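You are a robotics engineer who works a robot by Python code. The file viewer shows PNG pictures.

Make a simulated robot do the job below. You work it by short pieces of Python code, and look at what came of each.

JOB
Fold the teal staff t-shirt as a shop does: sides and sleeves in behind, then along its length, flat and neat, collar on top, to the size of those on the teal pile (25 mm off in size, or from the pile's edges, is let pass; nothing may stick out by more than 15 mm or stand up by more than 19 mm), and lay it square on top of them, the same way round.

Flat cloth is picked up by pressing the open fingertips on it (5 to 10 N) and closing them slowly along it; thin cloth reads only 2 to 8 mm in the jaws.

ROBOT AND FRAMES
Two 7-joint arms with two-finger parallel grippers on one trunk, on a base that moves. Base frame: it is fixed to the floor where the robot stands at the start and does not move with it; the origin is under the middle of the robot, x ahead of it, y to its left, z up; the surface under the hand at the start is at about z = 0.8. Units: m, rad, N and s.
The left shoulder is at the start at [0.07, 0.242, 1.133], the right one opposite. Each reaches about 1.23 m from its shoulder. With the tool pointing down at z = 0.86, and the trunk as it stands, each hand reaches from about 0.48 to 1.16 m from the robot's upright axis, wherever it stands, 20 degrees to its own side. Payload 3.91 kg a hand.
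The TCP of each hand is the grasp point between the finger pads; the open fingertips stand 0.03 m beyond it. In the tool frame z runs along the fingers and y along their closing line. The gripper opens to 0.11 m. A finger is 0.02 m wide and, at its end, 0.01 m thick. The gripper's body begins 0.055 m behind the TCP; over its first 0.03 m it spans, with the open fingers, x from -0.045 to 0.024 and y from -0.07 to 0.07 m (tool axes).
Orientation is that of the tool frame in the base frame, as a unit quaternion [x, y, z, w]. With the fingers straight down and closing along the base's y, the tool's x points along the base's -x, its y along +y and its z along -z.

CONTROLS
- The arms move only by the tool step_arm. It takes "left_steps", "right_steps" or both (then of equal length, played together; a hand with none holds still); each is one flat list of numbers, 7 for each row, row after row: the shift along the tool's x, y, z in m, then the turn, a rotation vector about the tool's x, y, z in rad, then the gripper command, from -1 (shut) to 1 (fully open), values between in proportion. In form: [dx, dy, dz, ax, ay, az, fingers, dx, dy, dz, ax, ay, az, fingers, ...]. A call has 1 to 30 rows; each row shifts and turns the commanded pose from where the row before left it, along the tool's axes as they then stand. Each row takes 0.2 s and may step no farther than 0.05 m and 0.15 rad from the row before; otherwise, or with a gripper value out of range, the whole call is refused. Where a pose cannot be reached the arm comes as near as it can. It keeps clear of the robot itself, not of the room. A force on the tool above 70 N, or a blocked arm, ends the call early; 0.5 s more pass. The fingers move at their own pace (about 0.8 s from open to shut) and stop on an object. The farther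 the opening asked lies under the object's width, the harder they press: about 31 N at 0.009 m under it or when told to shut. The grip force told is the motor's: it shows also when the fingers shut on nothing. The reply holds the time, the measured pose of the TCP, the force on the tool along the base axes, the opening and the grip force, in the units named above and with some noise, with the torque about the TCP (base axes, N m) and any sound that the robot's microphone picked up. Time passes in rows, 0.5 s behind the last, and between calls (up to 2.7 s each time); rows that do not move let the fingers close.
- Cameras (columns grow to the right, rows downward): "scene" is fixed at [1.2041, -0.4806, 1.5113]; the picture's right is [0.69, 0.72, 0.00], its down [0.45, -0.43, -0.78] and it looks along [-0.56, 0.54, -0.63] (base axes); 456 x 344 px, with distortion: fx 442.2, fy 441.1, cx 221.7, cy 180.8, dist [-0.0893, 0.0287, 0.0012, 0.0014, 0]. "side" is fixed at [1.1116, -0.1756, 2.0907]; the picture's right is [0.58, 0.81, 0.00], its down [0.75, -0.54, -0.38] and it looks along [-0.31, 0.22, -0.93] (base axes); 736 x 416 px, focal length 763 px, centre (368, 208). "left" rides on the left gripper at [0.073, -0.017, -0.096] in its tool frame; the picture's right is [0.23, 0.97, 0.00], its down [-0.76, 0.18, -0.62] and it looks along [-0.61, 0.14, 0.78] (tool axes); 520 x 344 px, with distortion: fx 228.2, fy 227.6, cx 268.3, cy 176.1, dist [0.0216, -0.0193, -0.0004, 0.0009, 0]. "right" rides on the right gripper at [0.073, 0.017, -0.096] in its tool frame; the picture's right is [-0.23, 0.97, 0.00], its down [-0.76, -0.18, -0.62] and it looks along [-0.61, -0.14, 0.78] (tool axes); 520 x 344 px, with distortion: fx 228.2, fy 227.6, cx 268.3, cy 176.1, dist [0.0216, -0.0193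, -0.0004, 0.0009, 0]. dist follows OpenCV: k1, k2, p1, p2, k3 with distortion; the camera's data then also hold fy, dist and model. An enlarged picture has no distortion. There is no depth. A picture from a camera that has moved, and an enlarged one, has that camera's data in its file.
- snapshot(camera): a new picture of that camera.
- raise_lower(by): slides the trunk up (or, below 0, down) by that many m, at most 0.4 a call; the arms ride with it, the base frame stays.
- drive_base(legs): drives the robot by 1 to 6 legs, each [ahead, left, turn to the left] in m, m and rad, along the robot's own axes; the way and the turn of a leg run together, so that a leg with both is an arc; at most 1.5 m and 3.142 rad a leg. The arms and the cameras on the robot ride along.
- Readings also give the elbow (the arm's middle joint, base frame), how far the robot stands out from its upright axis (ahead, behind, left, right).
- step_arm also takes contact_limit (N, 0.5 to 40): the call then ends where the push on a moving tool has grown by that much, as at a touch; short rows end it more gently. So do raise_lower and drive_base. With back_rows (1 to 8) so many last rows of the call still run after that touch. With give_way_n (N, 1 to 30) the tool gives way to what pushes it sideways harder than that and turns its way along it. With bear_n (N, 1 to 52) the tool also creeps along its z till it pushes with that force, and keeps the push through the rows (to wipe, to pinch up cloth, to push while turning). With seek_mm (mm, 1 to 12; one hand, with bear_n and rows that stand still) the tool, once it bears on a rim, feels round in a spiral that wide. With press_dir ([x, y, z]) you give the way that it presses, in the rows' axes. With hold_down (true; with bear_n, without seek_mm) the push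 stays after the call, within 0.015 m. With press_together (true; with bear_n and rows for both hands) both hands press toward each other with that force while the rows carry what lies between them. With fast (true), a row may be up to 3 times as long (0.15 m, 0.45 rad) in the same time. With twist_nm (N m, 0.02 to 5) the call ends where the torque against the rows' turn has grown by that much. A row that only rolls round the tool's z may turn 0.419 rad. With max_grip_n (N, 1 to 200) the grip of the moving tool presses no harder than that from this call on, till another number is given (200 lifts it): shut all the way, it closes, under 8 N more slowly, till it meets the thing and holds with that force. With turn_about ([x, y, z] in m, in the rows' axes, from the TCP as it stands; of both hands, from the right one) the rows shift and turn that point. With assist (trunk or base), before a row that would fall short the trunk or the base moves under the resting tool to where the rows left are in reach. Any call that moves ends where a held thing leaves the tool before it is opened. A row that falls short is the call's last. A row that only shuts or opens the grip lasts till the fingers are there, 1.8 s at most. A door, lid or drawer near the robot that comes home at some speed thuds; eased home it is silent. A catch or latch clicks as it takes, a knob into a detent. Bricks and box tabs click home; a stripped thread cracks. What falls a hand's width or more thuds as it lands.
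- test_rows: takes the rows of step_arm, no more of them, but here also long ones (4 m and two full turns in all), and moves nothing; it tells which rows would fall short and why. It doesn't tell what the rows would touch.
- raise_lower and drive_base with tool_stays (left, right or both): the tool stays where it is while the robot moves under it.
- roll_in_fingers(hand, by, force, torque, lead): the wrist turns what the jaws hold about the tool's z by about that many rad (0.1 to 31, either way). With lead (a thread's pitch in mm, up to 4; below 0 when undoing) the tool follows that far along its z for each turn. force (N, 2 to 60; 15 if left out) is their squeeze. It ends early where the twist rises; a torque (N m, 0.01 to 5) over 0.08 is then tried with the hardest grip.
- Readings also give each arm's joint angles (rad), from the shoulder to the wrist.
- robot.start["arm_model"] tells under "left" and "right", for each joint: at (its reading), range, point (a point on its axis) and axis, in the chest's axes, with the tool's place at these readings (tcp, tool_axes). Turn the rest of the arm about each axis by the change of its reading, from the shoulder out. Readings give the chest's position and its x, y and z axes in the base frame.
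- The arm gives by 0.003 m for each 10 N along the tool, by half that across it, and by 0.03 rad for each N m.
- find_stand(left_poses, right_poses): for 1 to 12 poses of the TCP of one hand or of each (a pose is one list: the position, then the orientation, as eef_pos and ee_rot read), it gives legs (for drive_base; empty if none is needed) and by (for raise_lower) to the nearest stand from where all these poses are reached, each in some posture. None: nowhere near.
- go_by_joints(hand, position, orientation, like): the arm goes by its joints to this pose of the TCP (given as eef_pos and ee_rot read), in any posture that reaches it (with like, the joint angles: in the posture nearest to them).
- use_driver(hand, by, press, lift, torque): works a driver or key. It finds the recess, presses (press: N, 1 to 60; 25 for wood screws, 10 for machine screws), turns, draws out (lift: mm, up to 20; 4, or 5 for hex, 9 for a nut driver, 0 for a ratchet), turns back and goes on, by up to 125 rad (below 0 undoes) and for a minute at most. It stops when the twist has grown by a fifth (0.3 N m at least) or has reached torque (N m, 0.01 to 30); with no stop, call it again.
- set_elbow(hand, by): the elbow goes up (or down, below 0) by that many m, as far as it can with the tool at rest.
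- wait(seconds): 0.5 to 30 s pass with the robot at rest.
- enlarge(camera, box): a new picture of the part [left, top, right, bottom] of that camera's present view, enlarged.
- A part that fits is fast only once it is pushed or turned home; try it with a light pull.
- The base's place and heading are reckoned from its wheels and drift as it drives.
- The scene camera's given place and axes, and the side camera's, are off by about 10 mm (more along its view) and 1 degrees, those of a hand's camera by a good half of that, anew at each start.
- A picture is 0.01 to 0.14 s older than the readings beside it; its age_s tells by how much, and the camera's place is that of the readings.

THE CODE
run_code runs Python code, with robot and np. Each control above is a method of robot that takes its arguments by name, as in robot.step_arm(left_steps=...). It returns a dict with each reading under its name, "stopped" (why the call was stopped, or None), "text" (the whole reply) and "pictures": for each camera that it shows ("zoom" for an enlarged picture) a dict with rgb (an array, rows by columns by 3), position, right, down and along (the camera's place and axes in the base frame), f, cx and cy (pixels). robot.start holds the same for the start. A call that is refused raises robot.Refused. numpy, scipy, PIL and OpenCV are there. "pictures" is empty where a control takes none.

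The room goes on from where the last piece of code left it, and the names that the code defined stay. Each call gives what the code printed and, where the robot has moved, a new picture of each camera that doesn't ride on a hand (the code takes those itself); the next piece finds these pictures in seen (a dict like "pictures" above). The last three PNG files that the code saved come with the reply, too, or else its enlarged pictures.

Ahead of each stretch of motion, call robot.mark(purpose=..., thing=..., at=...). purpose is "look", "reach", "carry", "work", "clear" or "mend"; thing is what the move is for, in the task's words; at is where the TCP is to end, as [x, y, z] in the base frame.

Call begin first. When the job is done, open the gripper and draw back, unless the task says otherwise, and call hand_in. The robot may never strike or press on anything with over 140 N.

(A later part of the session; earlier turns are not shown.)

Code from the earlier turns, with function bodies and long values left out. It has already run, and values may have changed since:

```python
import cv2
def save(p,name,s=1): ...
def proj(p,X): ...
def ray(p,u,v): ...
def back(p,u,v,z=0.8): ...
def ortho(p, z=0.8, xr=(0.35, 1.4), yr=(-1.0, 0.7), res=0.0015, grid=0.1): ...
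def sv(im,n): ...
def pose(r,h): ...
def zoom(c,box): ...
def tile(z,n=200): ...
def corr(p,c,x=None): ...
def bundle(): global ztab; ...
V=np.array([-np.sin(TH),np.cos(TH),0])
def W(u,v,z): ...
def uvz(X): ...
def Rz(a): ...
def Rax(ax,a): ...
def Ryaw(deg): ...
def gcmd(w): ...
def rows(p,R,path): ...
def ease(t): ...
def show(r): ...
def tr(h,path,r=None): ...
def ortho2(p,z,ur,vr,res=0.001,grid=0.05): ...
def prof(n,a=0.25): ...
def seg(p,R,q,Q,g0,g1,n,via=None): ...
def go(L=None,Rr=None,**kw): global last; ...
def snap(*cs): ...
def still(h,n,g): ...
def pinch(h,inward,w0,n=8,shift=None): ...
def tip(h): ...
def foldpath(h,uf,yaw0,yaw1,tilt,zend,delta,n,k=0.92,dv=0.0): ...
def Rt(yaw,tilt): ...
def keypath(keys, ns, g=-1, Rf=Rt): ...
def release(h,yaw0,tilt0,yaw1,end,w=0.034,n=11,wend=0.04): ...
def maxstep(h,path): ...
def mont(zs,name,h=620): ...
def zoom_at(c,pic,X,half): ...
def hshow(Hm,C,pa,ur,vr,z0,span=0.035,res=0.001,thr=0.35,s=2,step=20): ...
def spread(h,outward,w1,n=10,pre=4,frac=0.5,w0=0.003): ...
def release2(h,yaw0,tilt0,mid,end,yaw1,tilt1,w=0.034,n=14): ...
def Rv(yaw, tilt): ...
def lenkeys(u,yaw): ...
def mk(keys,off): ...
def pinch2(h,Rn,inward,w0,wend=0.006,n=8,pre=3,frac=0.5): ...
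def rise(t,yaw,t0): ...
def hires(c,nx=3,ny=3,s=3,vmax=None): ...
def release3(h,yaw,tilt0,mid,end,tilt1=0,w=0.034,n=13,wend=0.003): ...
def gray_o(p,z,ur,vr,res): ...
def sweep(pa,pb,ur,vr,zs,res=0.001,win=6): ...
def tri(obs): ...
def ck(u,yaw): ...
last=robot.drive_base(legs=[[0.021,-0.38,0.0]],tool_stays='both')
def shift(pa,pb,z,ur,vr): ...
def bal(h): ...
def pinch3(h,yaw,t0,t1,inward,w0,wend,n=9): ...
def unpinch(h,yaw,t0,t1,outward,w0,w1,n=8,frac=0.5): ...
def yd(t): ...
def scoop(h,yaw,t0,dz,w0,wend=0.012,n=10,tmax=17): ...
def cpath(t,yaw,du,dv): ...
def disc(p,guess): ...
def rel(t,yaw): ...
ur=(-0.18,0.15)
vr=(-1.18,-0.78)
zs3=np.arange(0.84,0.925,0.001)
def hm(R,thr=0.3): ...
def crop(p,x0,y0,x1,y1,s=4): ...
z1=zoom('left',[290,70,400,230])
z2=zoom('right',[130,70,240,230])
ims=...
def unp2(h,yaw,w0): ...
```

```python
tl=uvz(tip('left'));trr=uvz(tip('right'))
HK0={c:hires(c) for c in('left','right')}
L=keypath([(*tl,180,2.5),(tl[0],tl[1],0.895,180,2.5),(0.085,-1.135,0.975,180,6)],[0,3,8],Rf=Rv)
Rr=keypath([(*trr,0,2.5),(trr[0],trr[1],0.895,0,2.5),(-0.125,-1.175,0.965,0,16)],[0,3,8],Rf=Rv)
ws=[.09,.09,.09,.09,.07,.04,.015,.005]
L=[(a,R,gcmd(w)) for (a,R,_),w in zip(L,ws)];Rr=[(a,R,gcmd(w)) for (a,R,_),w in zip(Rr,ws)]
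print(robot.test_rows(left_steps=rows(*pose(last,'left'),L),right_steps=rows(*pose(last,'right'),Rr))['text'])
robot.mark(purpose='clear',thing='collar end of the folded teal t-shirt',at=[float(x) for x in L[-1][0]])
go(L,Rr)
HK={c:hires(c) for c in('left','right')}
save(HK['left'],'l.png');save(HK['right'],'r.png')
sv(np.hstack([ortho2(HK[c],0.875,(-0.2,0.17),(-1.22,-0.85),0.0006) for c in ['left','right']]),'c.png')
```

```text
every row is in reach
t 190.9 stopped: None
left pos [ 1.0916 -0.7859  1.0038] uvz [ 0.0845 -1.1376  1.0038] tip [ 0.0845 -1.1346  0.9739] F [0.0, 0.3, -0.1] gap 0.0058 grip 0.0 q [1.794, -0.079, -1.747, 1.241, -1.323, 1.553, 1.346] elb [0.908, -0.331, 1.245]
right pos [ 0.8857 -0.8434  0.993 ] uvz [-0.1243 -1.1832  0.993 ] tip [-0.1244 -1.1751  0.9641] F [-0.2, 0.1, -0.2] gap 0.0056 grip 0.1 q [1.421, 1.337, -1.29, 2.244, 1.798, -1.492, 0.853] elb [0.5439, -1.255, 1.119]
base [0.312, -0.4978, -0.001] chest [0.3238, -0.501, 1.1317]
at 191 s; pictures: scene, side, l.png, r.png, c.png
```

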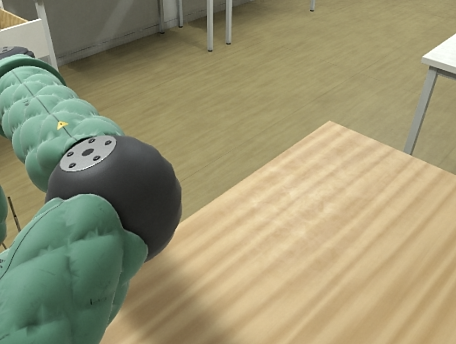

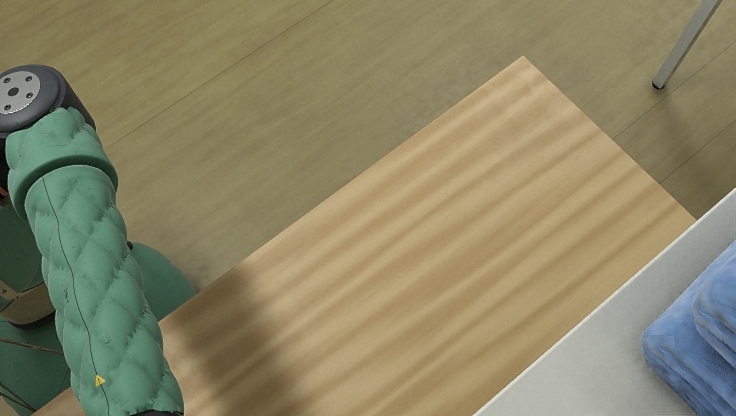

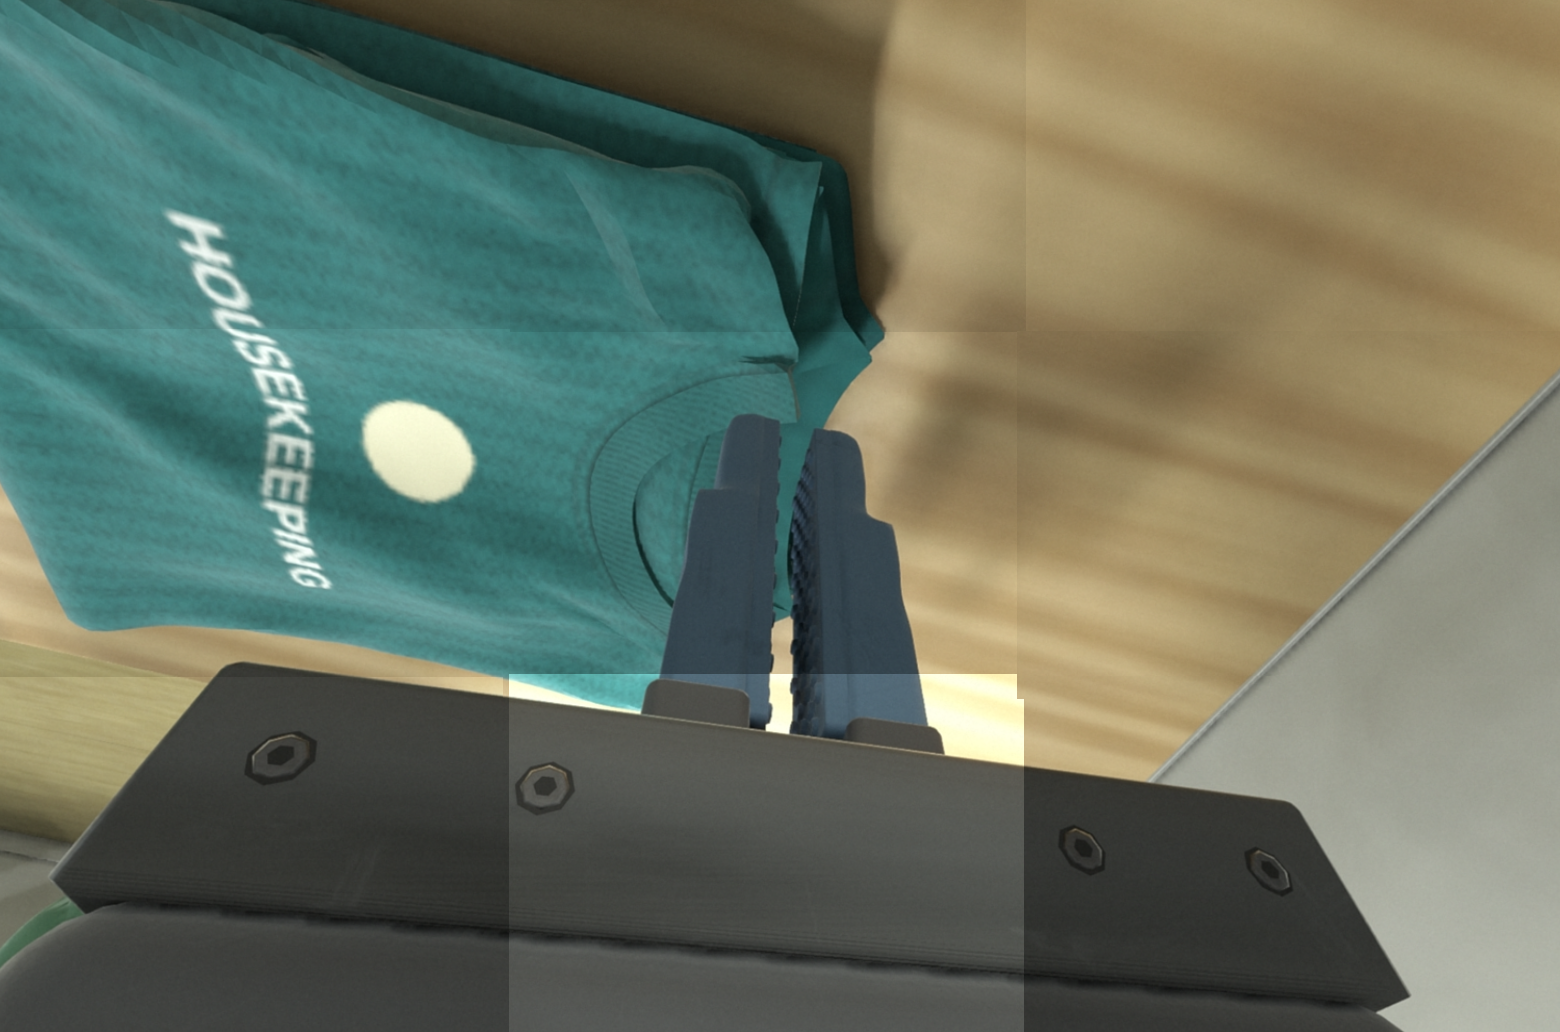

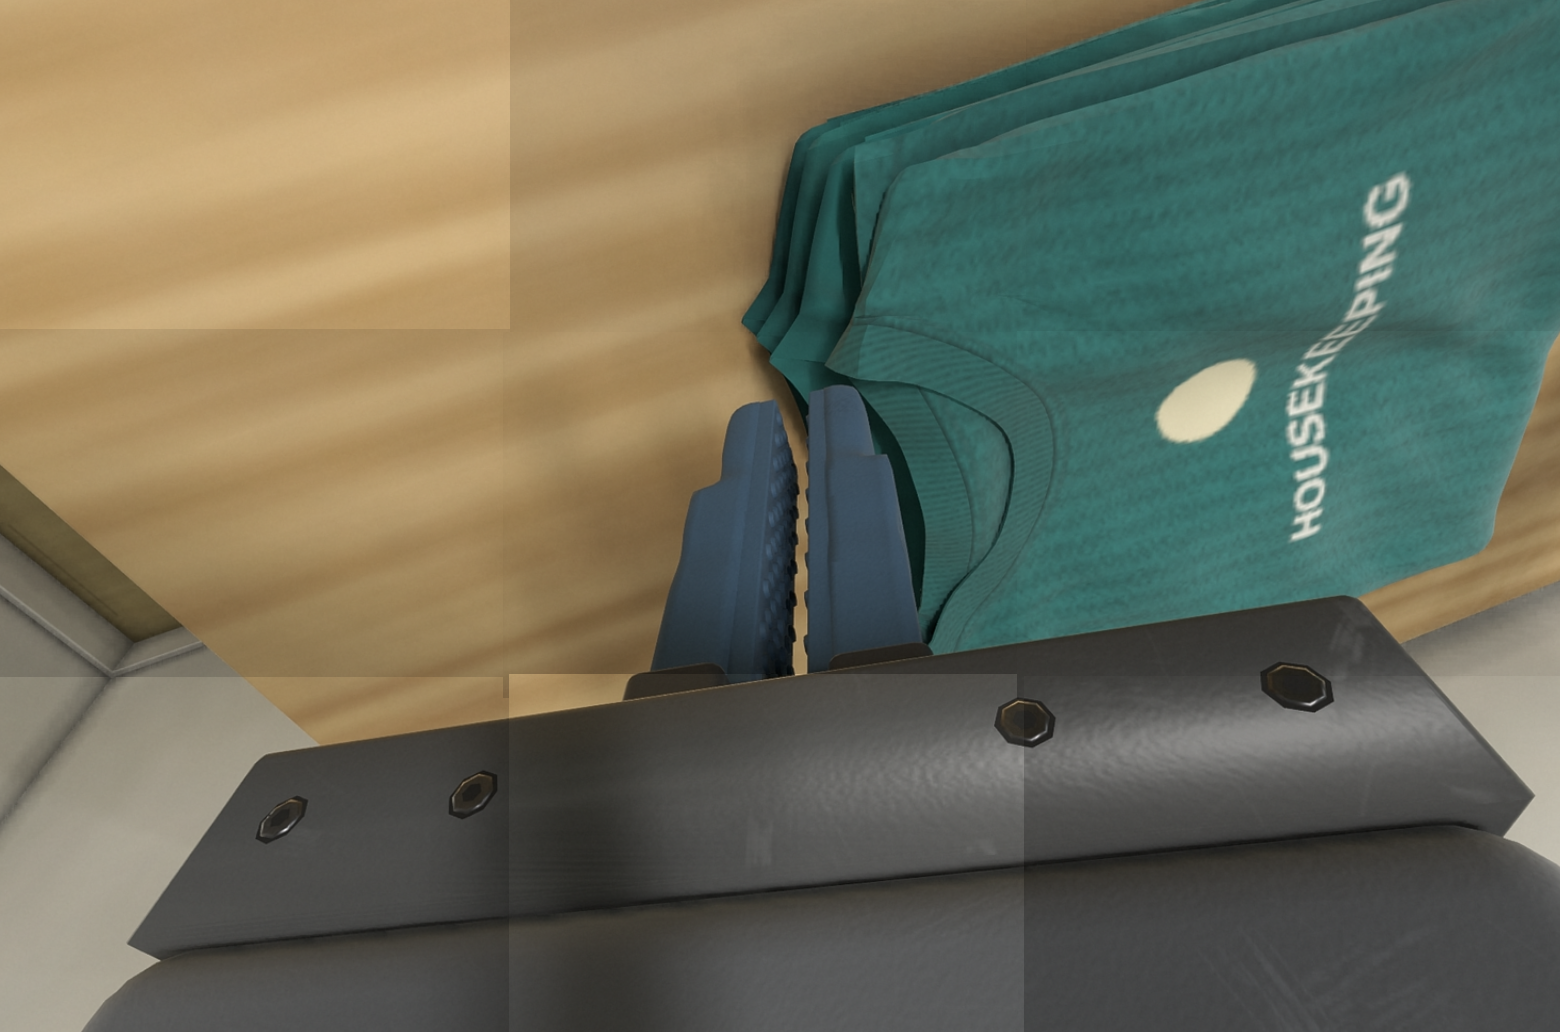

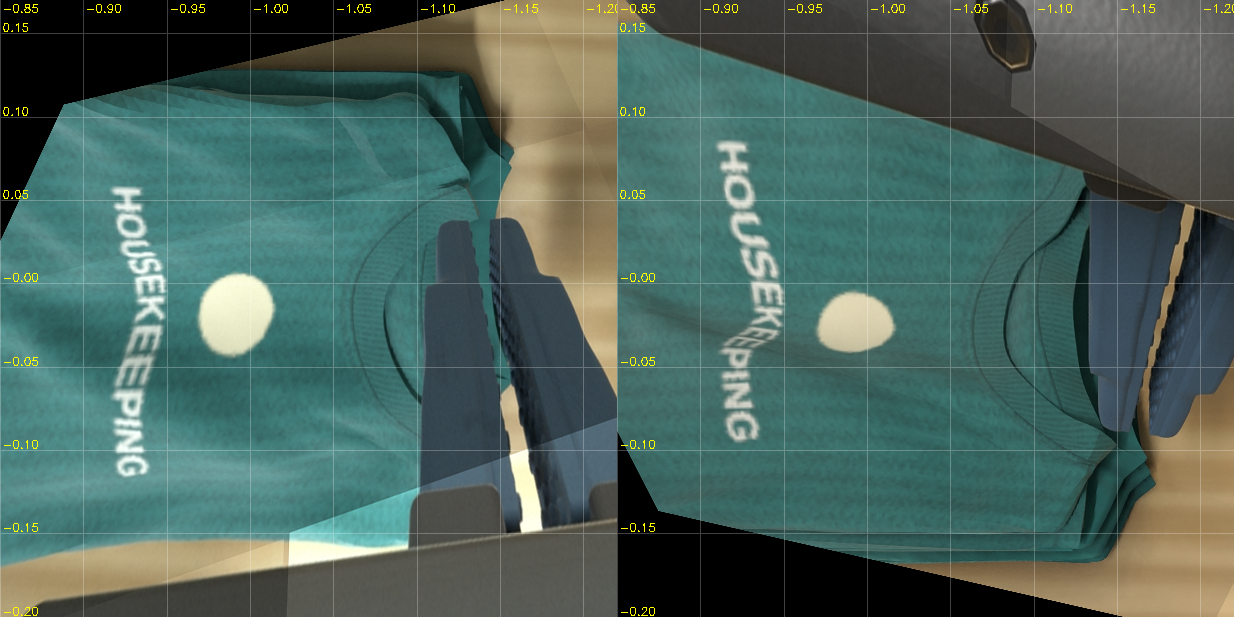

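```python
tl=uvz(tip('left'));trr=uvz(tip('right'))
L=keypath([(*tl,180,6),(0.100,-0.88,0.965,180,0)],[0,9],g=gcmd(0.04),Rf=Rv)
Rr=keypath([(*trr,0,16),(-0.135,-0.99,1.02,0,0)],[0,9],g=gcmd(0.005),Rf=Rv)
robot.mark(purpose='work',thing='press the far edge of the folded teal t-shirt flat',at=[float(x) for x in W(0.106,-0.857,0.90)])
go(L,Rr)
HL={c:hires(c) for c in('left','right')}
save(HL['left'],'l.png');save(HL['right'],'r.png')
R1=sweep(HK['left'],HL['left'],ur,vr,zs3,win=5);R2=sweep(HK['right'],HL['right'],ur,vr,zs3,win=5)
sv(np.hstack([hm(R1),hm(R2)]),'a.png')
```

```text
t 193.2 stopped: None
left pos [ 1.0934 -0.5276  0.9946] uvz [ 0.101  -0.8798  0.9946] tip [ 0.101  -0.8798  0.9646] F [0.3, 0.0, 0.3] gap 0.0399 grip 0.0 q [1.803, 0.41, -1.761, 1.674, -1.375, 1.45, 1.281] elb [0.881, -0.069, 1.243]
right pos [ 0.8636 -0.6519  1.0499] uvz [-0.1355 -0.9908  1.0499] tip [-0.1353 -0.9907  1.0199] F [0.0, 0.0, 0.2] gap 0.0056 grip 0.0 q [1.614, 0.887, -1.351, 2.313, 1.751, -1.737, 1.389] elb [0.753, -1.133, 1.156]
base [0.312, -0.4978, 0.0] chest [0.3248, -0.4965, 1.1314]
at 193 s; pictures: scene, side, l.png, r.png, a.png
```

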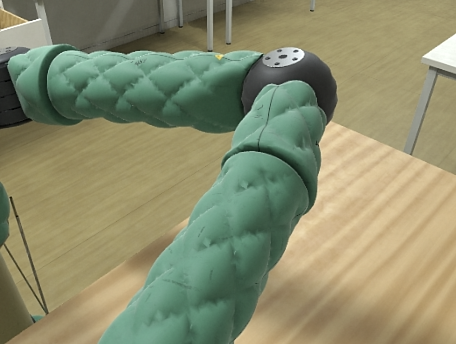

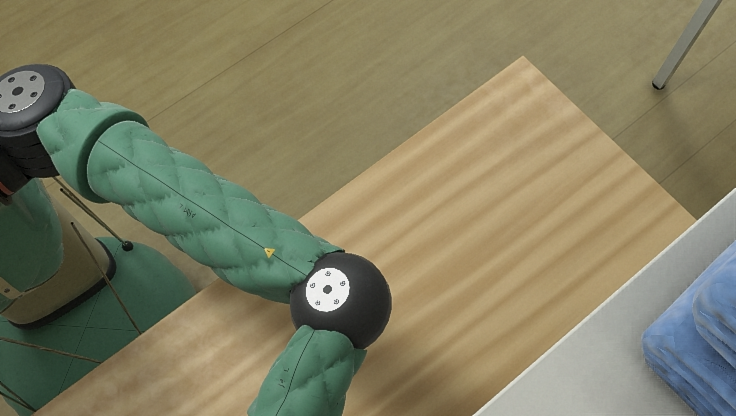

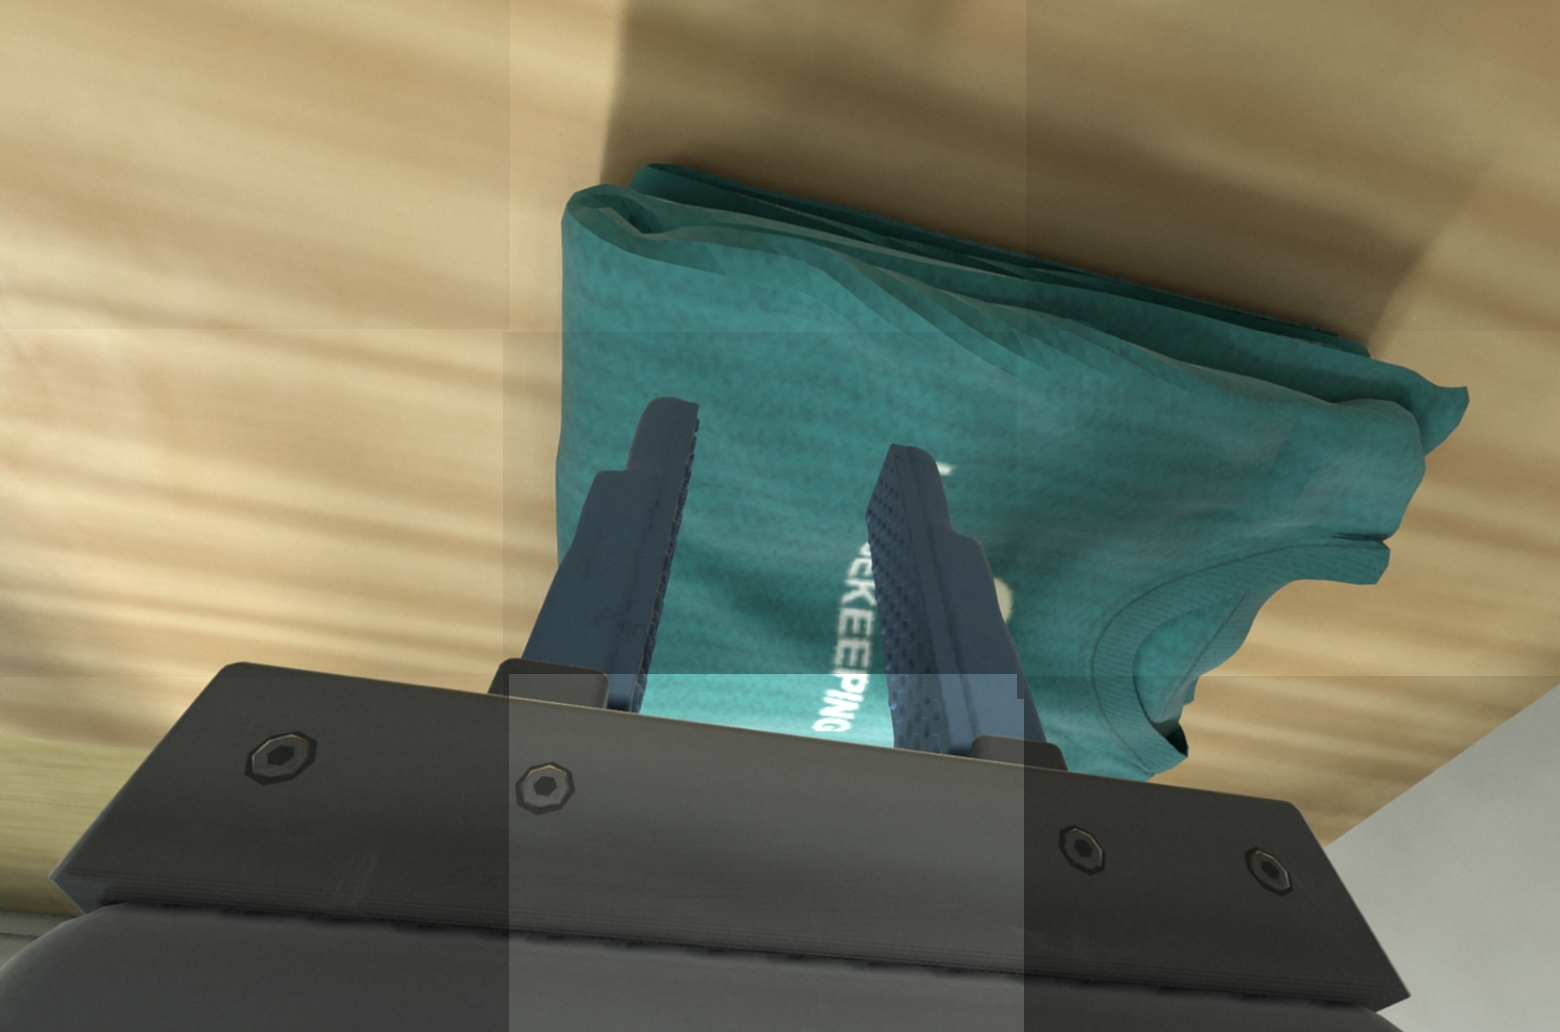

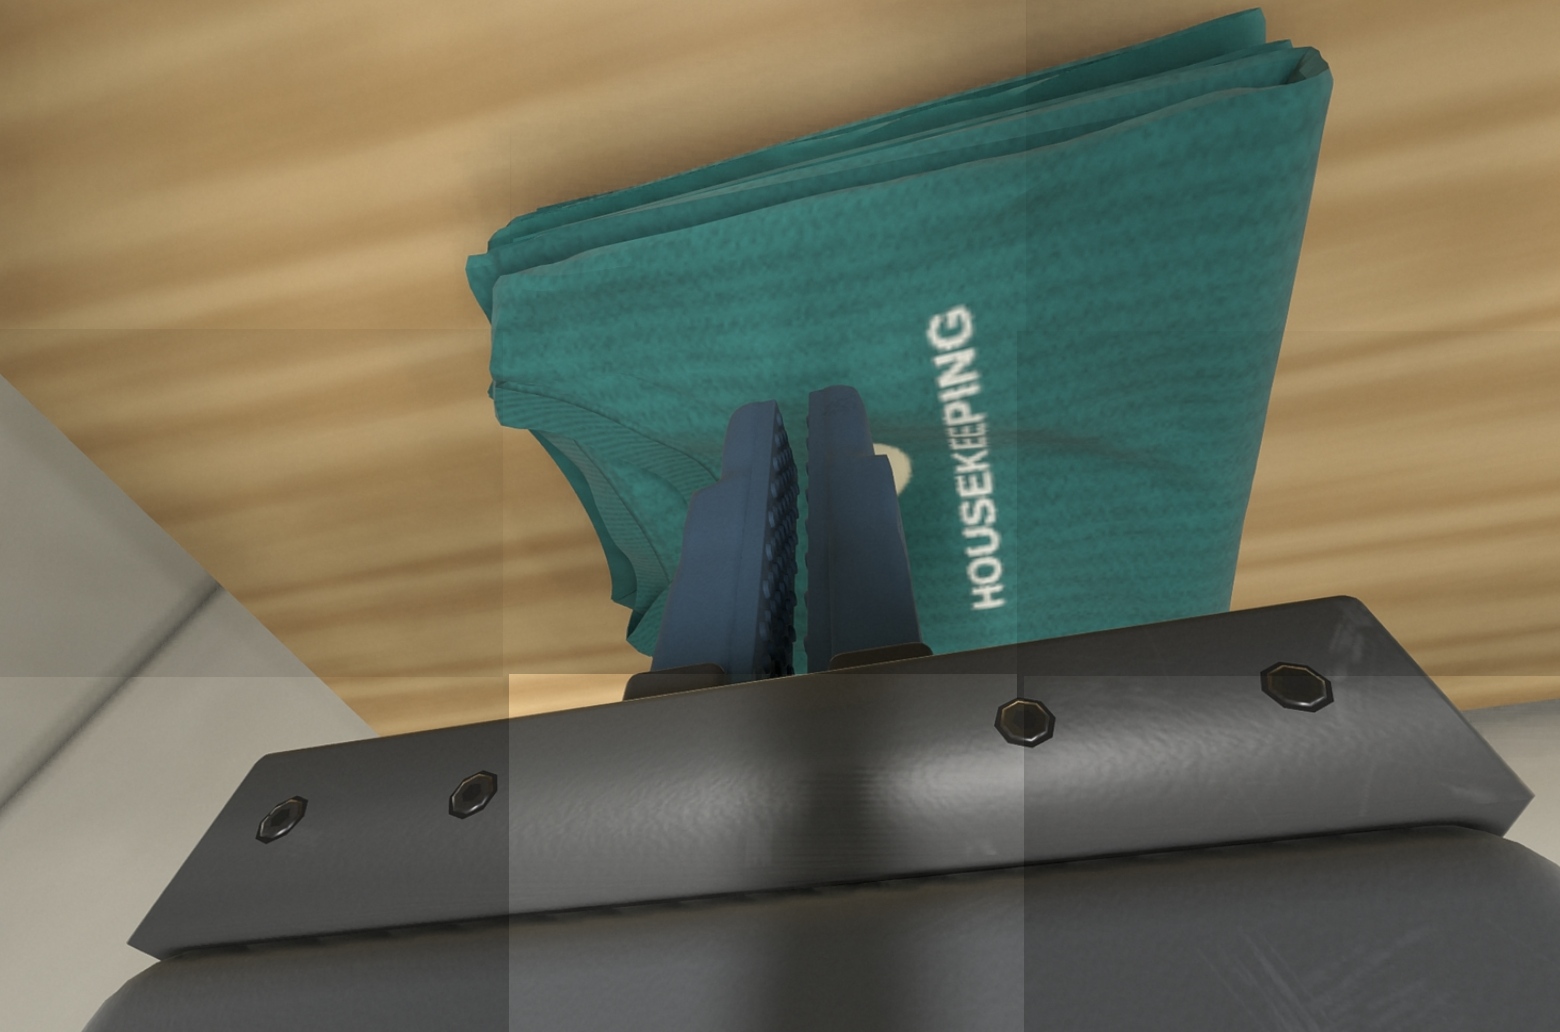

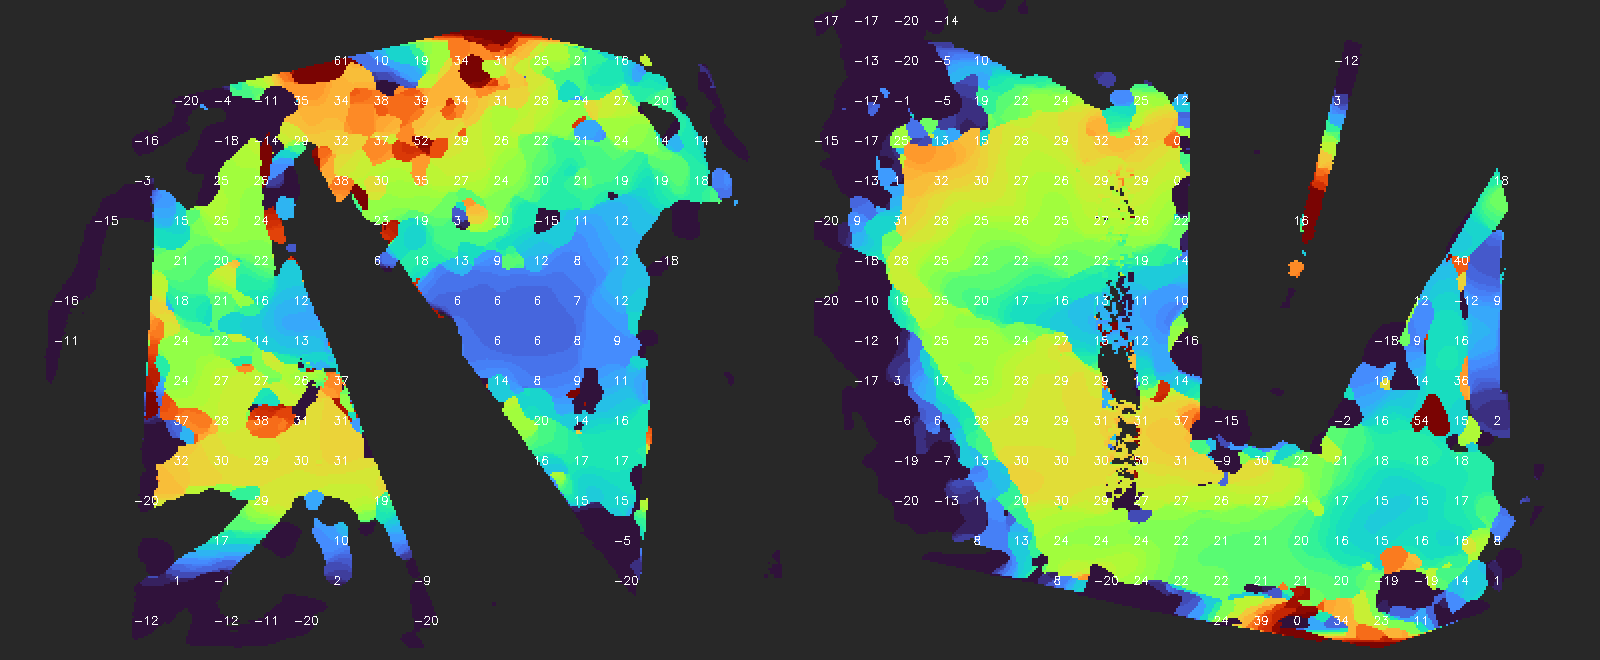

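```python
import inspect
print(uvz(tip('left')), uvz(tip('right')))
pl=robot.snapshot(camera='left')['pictures']['left']; pr=robot.snapshot(camera='right')['pictures']['right']
from PIL import Image
Image.fromarray(np.hstack([pl['rgb'],pr['rgb']])).resize((2080,688),Image.LANCZOS).save('now.png')
```

```text
[ 0.10104152 -0.87984514  0.96460006] [-0.13534286 -0.99073545  1.0199003 ]
at 193 s; pictures: none, as the robot has not moved
```

View now.png

```text
The path now.png is not an absolute path, it should start with `/`. Maybe you meant /now.png?
```

```python
A=hires('left'); B=hires('right')
save(A,'A.png'); save(B,'B.png')
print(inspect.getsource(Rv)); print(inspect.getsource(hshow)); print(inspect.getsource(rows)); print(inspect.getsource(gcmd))
print(zs3[:3], zs3[-1], ur, vr)
print(uvz(np.array(HK['position'])), uvz(np.array(HL['position'])), uvz(np.array(A['position'])), uvz(np.array(B['position'])))
```

```text
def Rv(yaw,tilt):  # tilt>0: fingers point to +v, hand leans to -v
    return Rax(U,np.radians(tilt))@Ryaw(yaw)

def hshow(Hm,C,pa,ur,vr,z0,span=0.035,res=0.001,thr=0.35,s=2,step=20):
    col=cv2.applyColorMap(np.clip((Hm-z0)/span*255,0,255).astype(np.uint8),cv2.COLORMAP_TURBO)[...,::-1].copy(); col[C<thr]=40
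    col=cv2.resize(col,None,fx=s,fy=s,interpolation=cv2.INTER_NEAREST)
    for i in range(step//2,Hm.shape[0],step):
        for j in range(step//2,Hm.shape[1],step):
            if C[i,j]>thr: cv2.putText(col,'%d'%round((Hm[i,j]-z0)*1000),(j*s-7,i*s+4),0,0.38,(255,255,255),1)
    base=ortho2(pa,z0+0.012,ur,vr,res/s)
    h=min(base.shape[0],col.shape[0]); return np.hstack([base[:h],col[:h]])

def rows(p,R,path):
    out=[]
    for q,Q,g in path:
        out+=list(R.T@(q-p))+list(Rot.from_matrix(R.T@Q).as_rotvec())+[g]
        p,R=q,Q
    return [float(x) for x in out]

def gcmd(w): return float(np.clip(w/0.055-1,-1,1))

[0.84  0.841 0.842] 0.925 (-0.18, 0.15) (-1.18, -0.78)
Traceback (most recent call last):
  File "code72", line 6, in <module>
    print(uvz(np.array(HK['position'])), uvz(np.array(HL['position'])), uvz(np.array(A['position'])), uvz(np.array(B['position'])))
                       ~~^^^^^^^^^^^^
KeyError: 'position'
at 193 s; pictures: A.png, B.png
```

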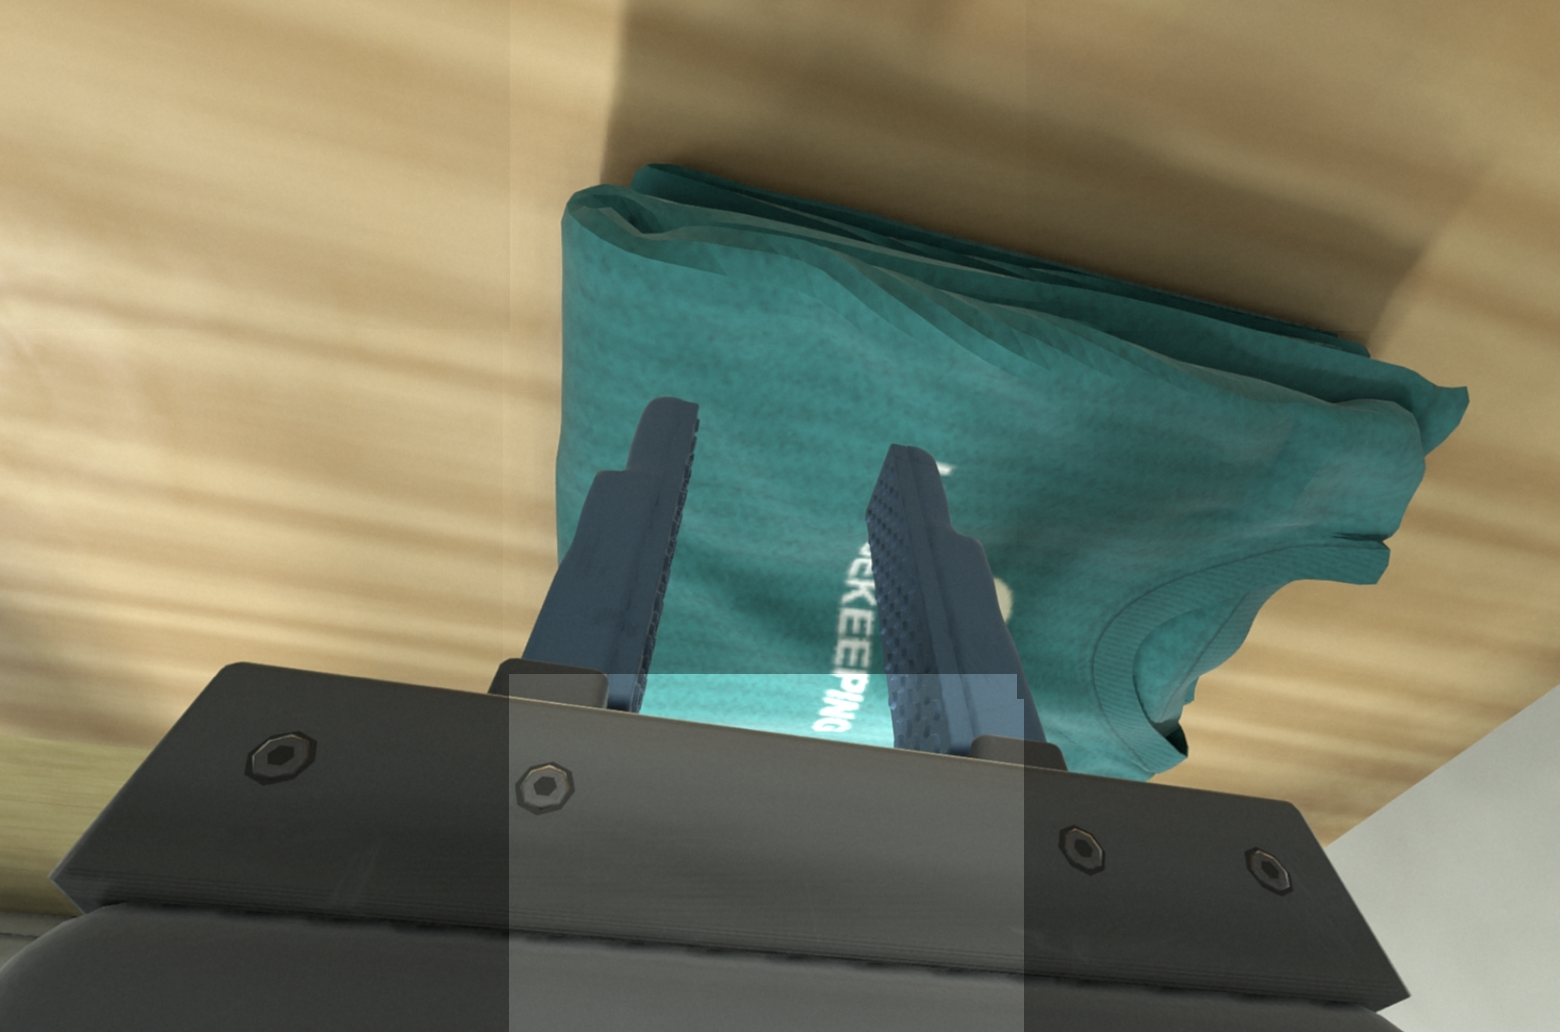

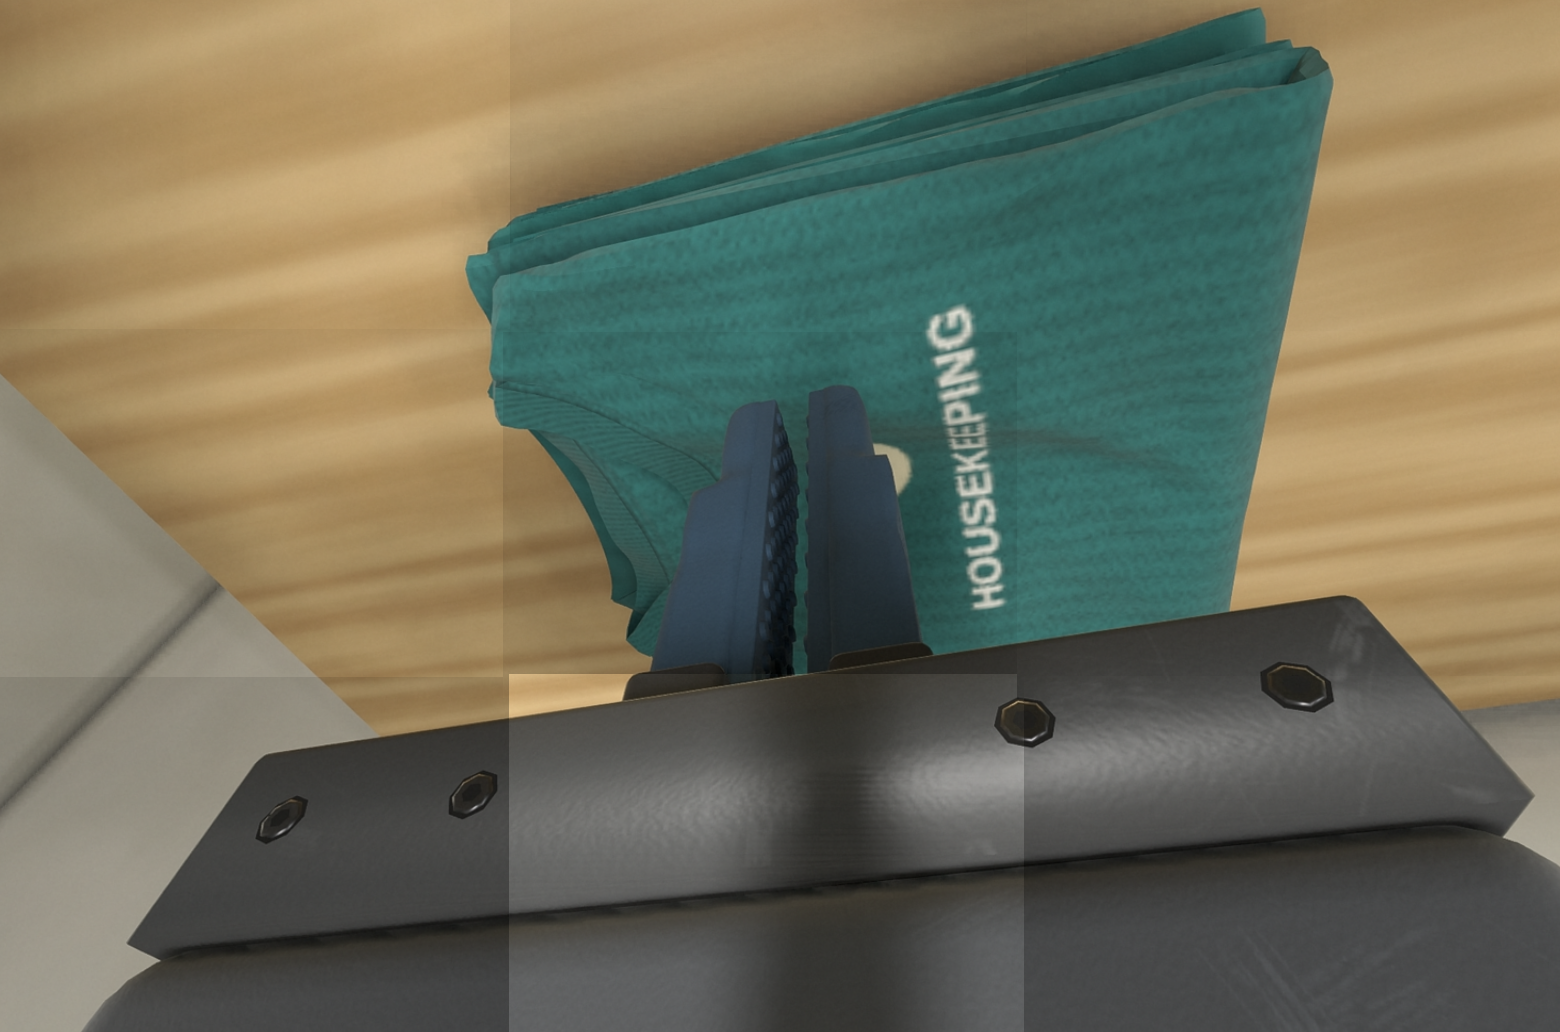

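```python
for k,d in (('HK',HK),('HL',HL)):
    for h in d: print(k,h,uvz(np.array(d[h]['position'])))
R1=sweep(HK['left'],HL['left'],ur,vr,zs3,win=5)
sv(hshow(*R1,HL['left'],ur,vr,0.86,span=0.05,thr=0.3),'h1.png')
save(HK['left'],'k.png')
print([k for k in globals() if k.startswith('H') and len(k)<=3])
```

```text
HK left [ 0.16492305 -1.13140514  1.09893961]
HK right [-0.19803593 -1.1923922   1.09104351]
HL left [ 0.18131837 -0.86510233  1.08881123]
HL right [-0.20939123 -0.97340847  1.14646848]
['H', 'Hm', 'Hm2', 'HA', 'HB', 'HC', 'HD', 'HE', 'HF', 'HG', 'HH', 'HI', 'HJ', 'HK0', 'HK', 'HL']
at 193 s; pictures: h1.png, k.png
```

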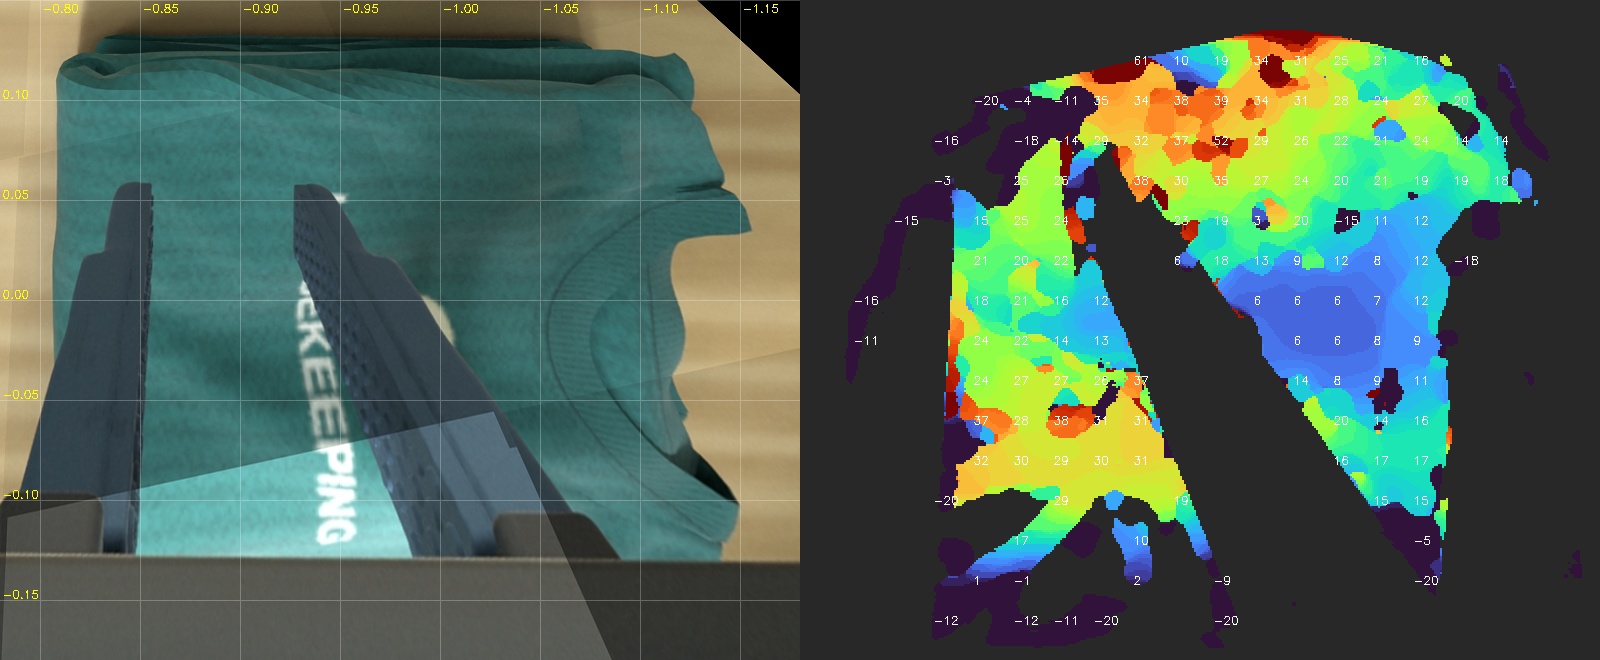

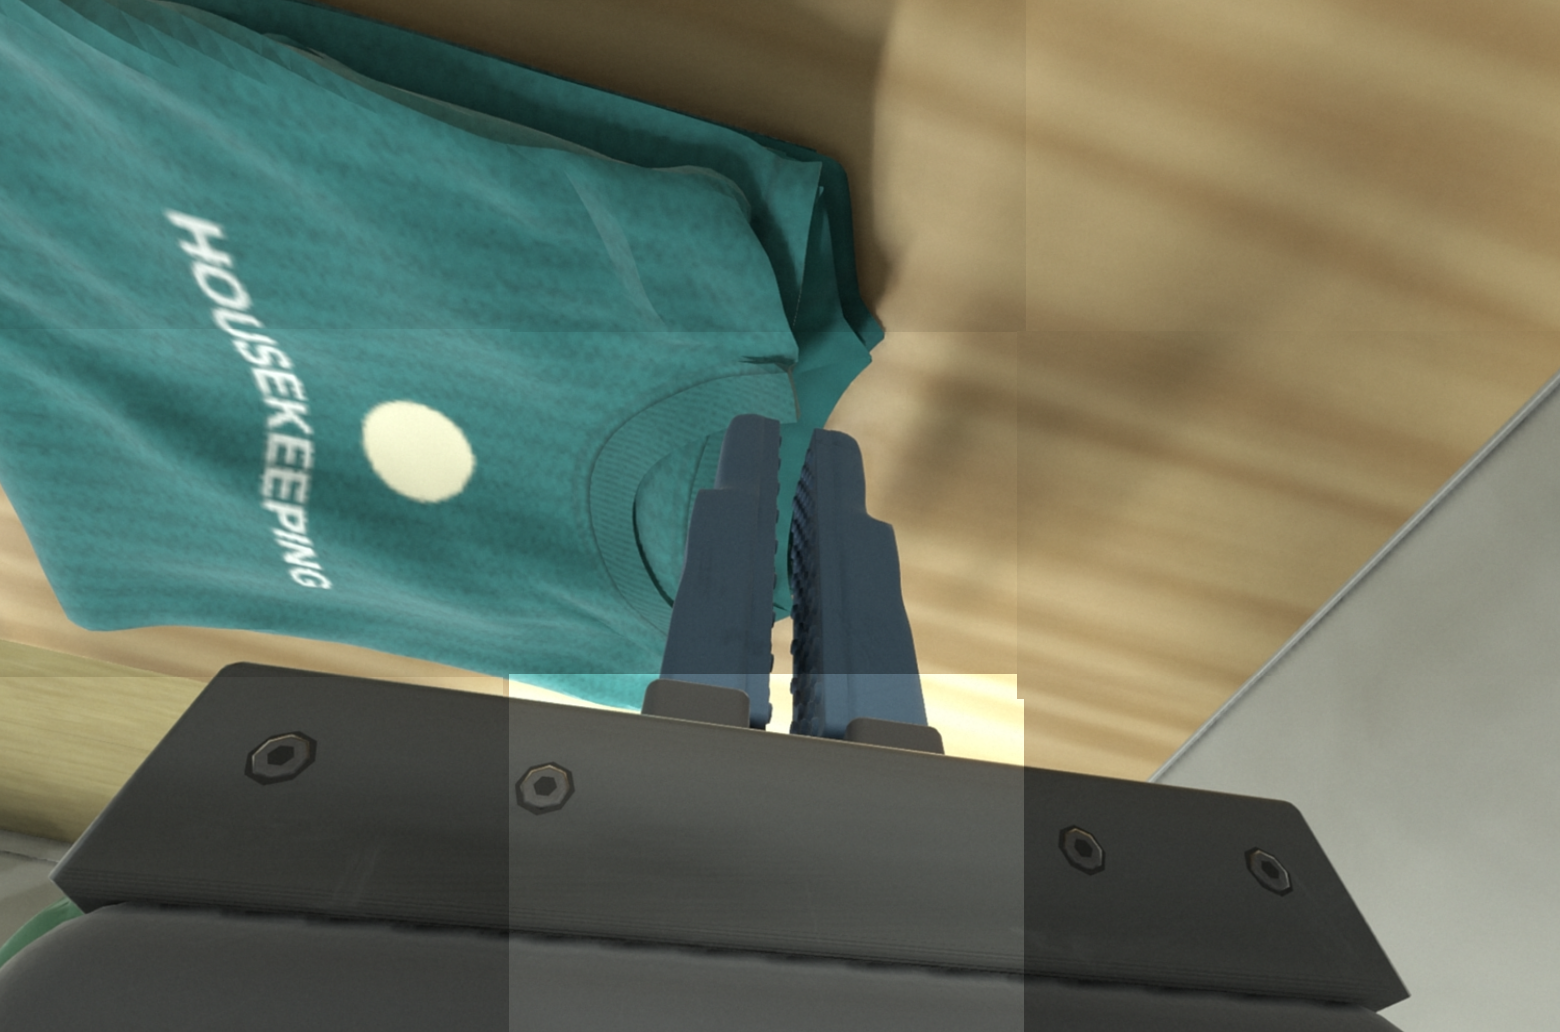

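```python
g=gcmd(0.05)
robot.mark(purpose='work',thing='far edge of the folded teal t-shirt (press flat)',at=[float(x) for x in W(0.106,-0.857,0.905)])
k0=list(uvz(tip('left')))+[180,0]
P=keypath([k0,(0.105,-0.861,0.925,180,0),(0.106,-0.857,0.886,180,0)],[0,3,7],g=g,Rf=Rv)
print(maxstep('left',P))
go(P,None)
print(uvz(tip('left')))
go(still('left',12,g),None,bear_n=12)
print(uvz(tip('left'))); bal('left')
A=hires('left'); save(A,'A.png')
```

```text
(np.float64(0.0188), np.float64(0.009))
t 195.2 stopped: None
left pos [ 1.0969 -0.5051  0.916 ] uvz [ 0.1058 -0.8575  0.916 ] tip [ 0.1058 -0.8575  0.886 ] F [0.1, -0.1, 0.6] gap 0.0499 grip 0.1 q [1.735, 0.438, -1.82, 1.689, -1.45, 1.372, 1.279] elb [0.883, -0.055, 1.206]
right pos [ 0.8633 -0.6515  1.0504] uvz [-0.1357 -0.9904  1.0504] tip [-0.1356 -0.9903  1.0204] F [0.0, 0.1, 0.3] gap 0.0056 grip 0.0 q [1.614, 0.887, -1.351, 2.313, 1.752, -1.737, 1.389] elb [0.753, -1.133, 1.157]
base [0.312, -0.4979, -0.001] chest [0.3246, -0.4965, 1.1315]
[ 0.10581962 -0.85752112  0.886     ]
t 197.8 stopped: None
left pos [ 1.0973 -0.5054  0.8985] uvz [ 0.1062 -0.8578  0.8985] tip [ 0.1062 -0.858   0.8685] F [-0.2, -0.1, 12.0] gap 0.0499 grip 0.6 q [1.714, 0.436, -1.827, 1.684, -1.47, 1.354, 1.279] elb [0.885, -0.056, 1.195]
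right pos [ 0.8633 -0.6515  1.0503] uvz [-0.1357 -0.9904  1.0503] tip [-0.1356 -0.9903  1.0203] F [0.0, 0.2, 0.3] gap 0.0056 grip 0.1 q [1.613, 0.885, -1.351, 2.311, 1.751, -1.735, 1.388] elb [0.754, -1.133, 1.156]
base [0.312, -0.4978, -0.001] chest [0.3236, -0.4965, 1.1315]
[ 0.10619852 -0.85796332  0.86850024]
left load offset along v (mm) -5.2 along u -4.0 [-0.2 -0.1 12. ] [-0.07  0.05  0.01]
at 198 s; pictures: scene, side, A.png
```

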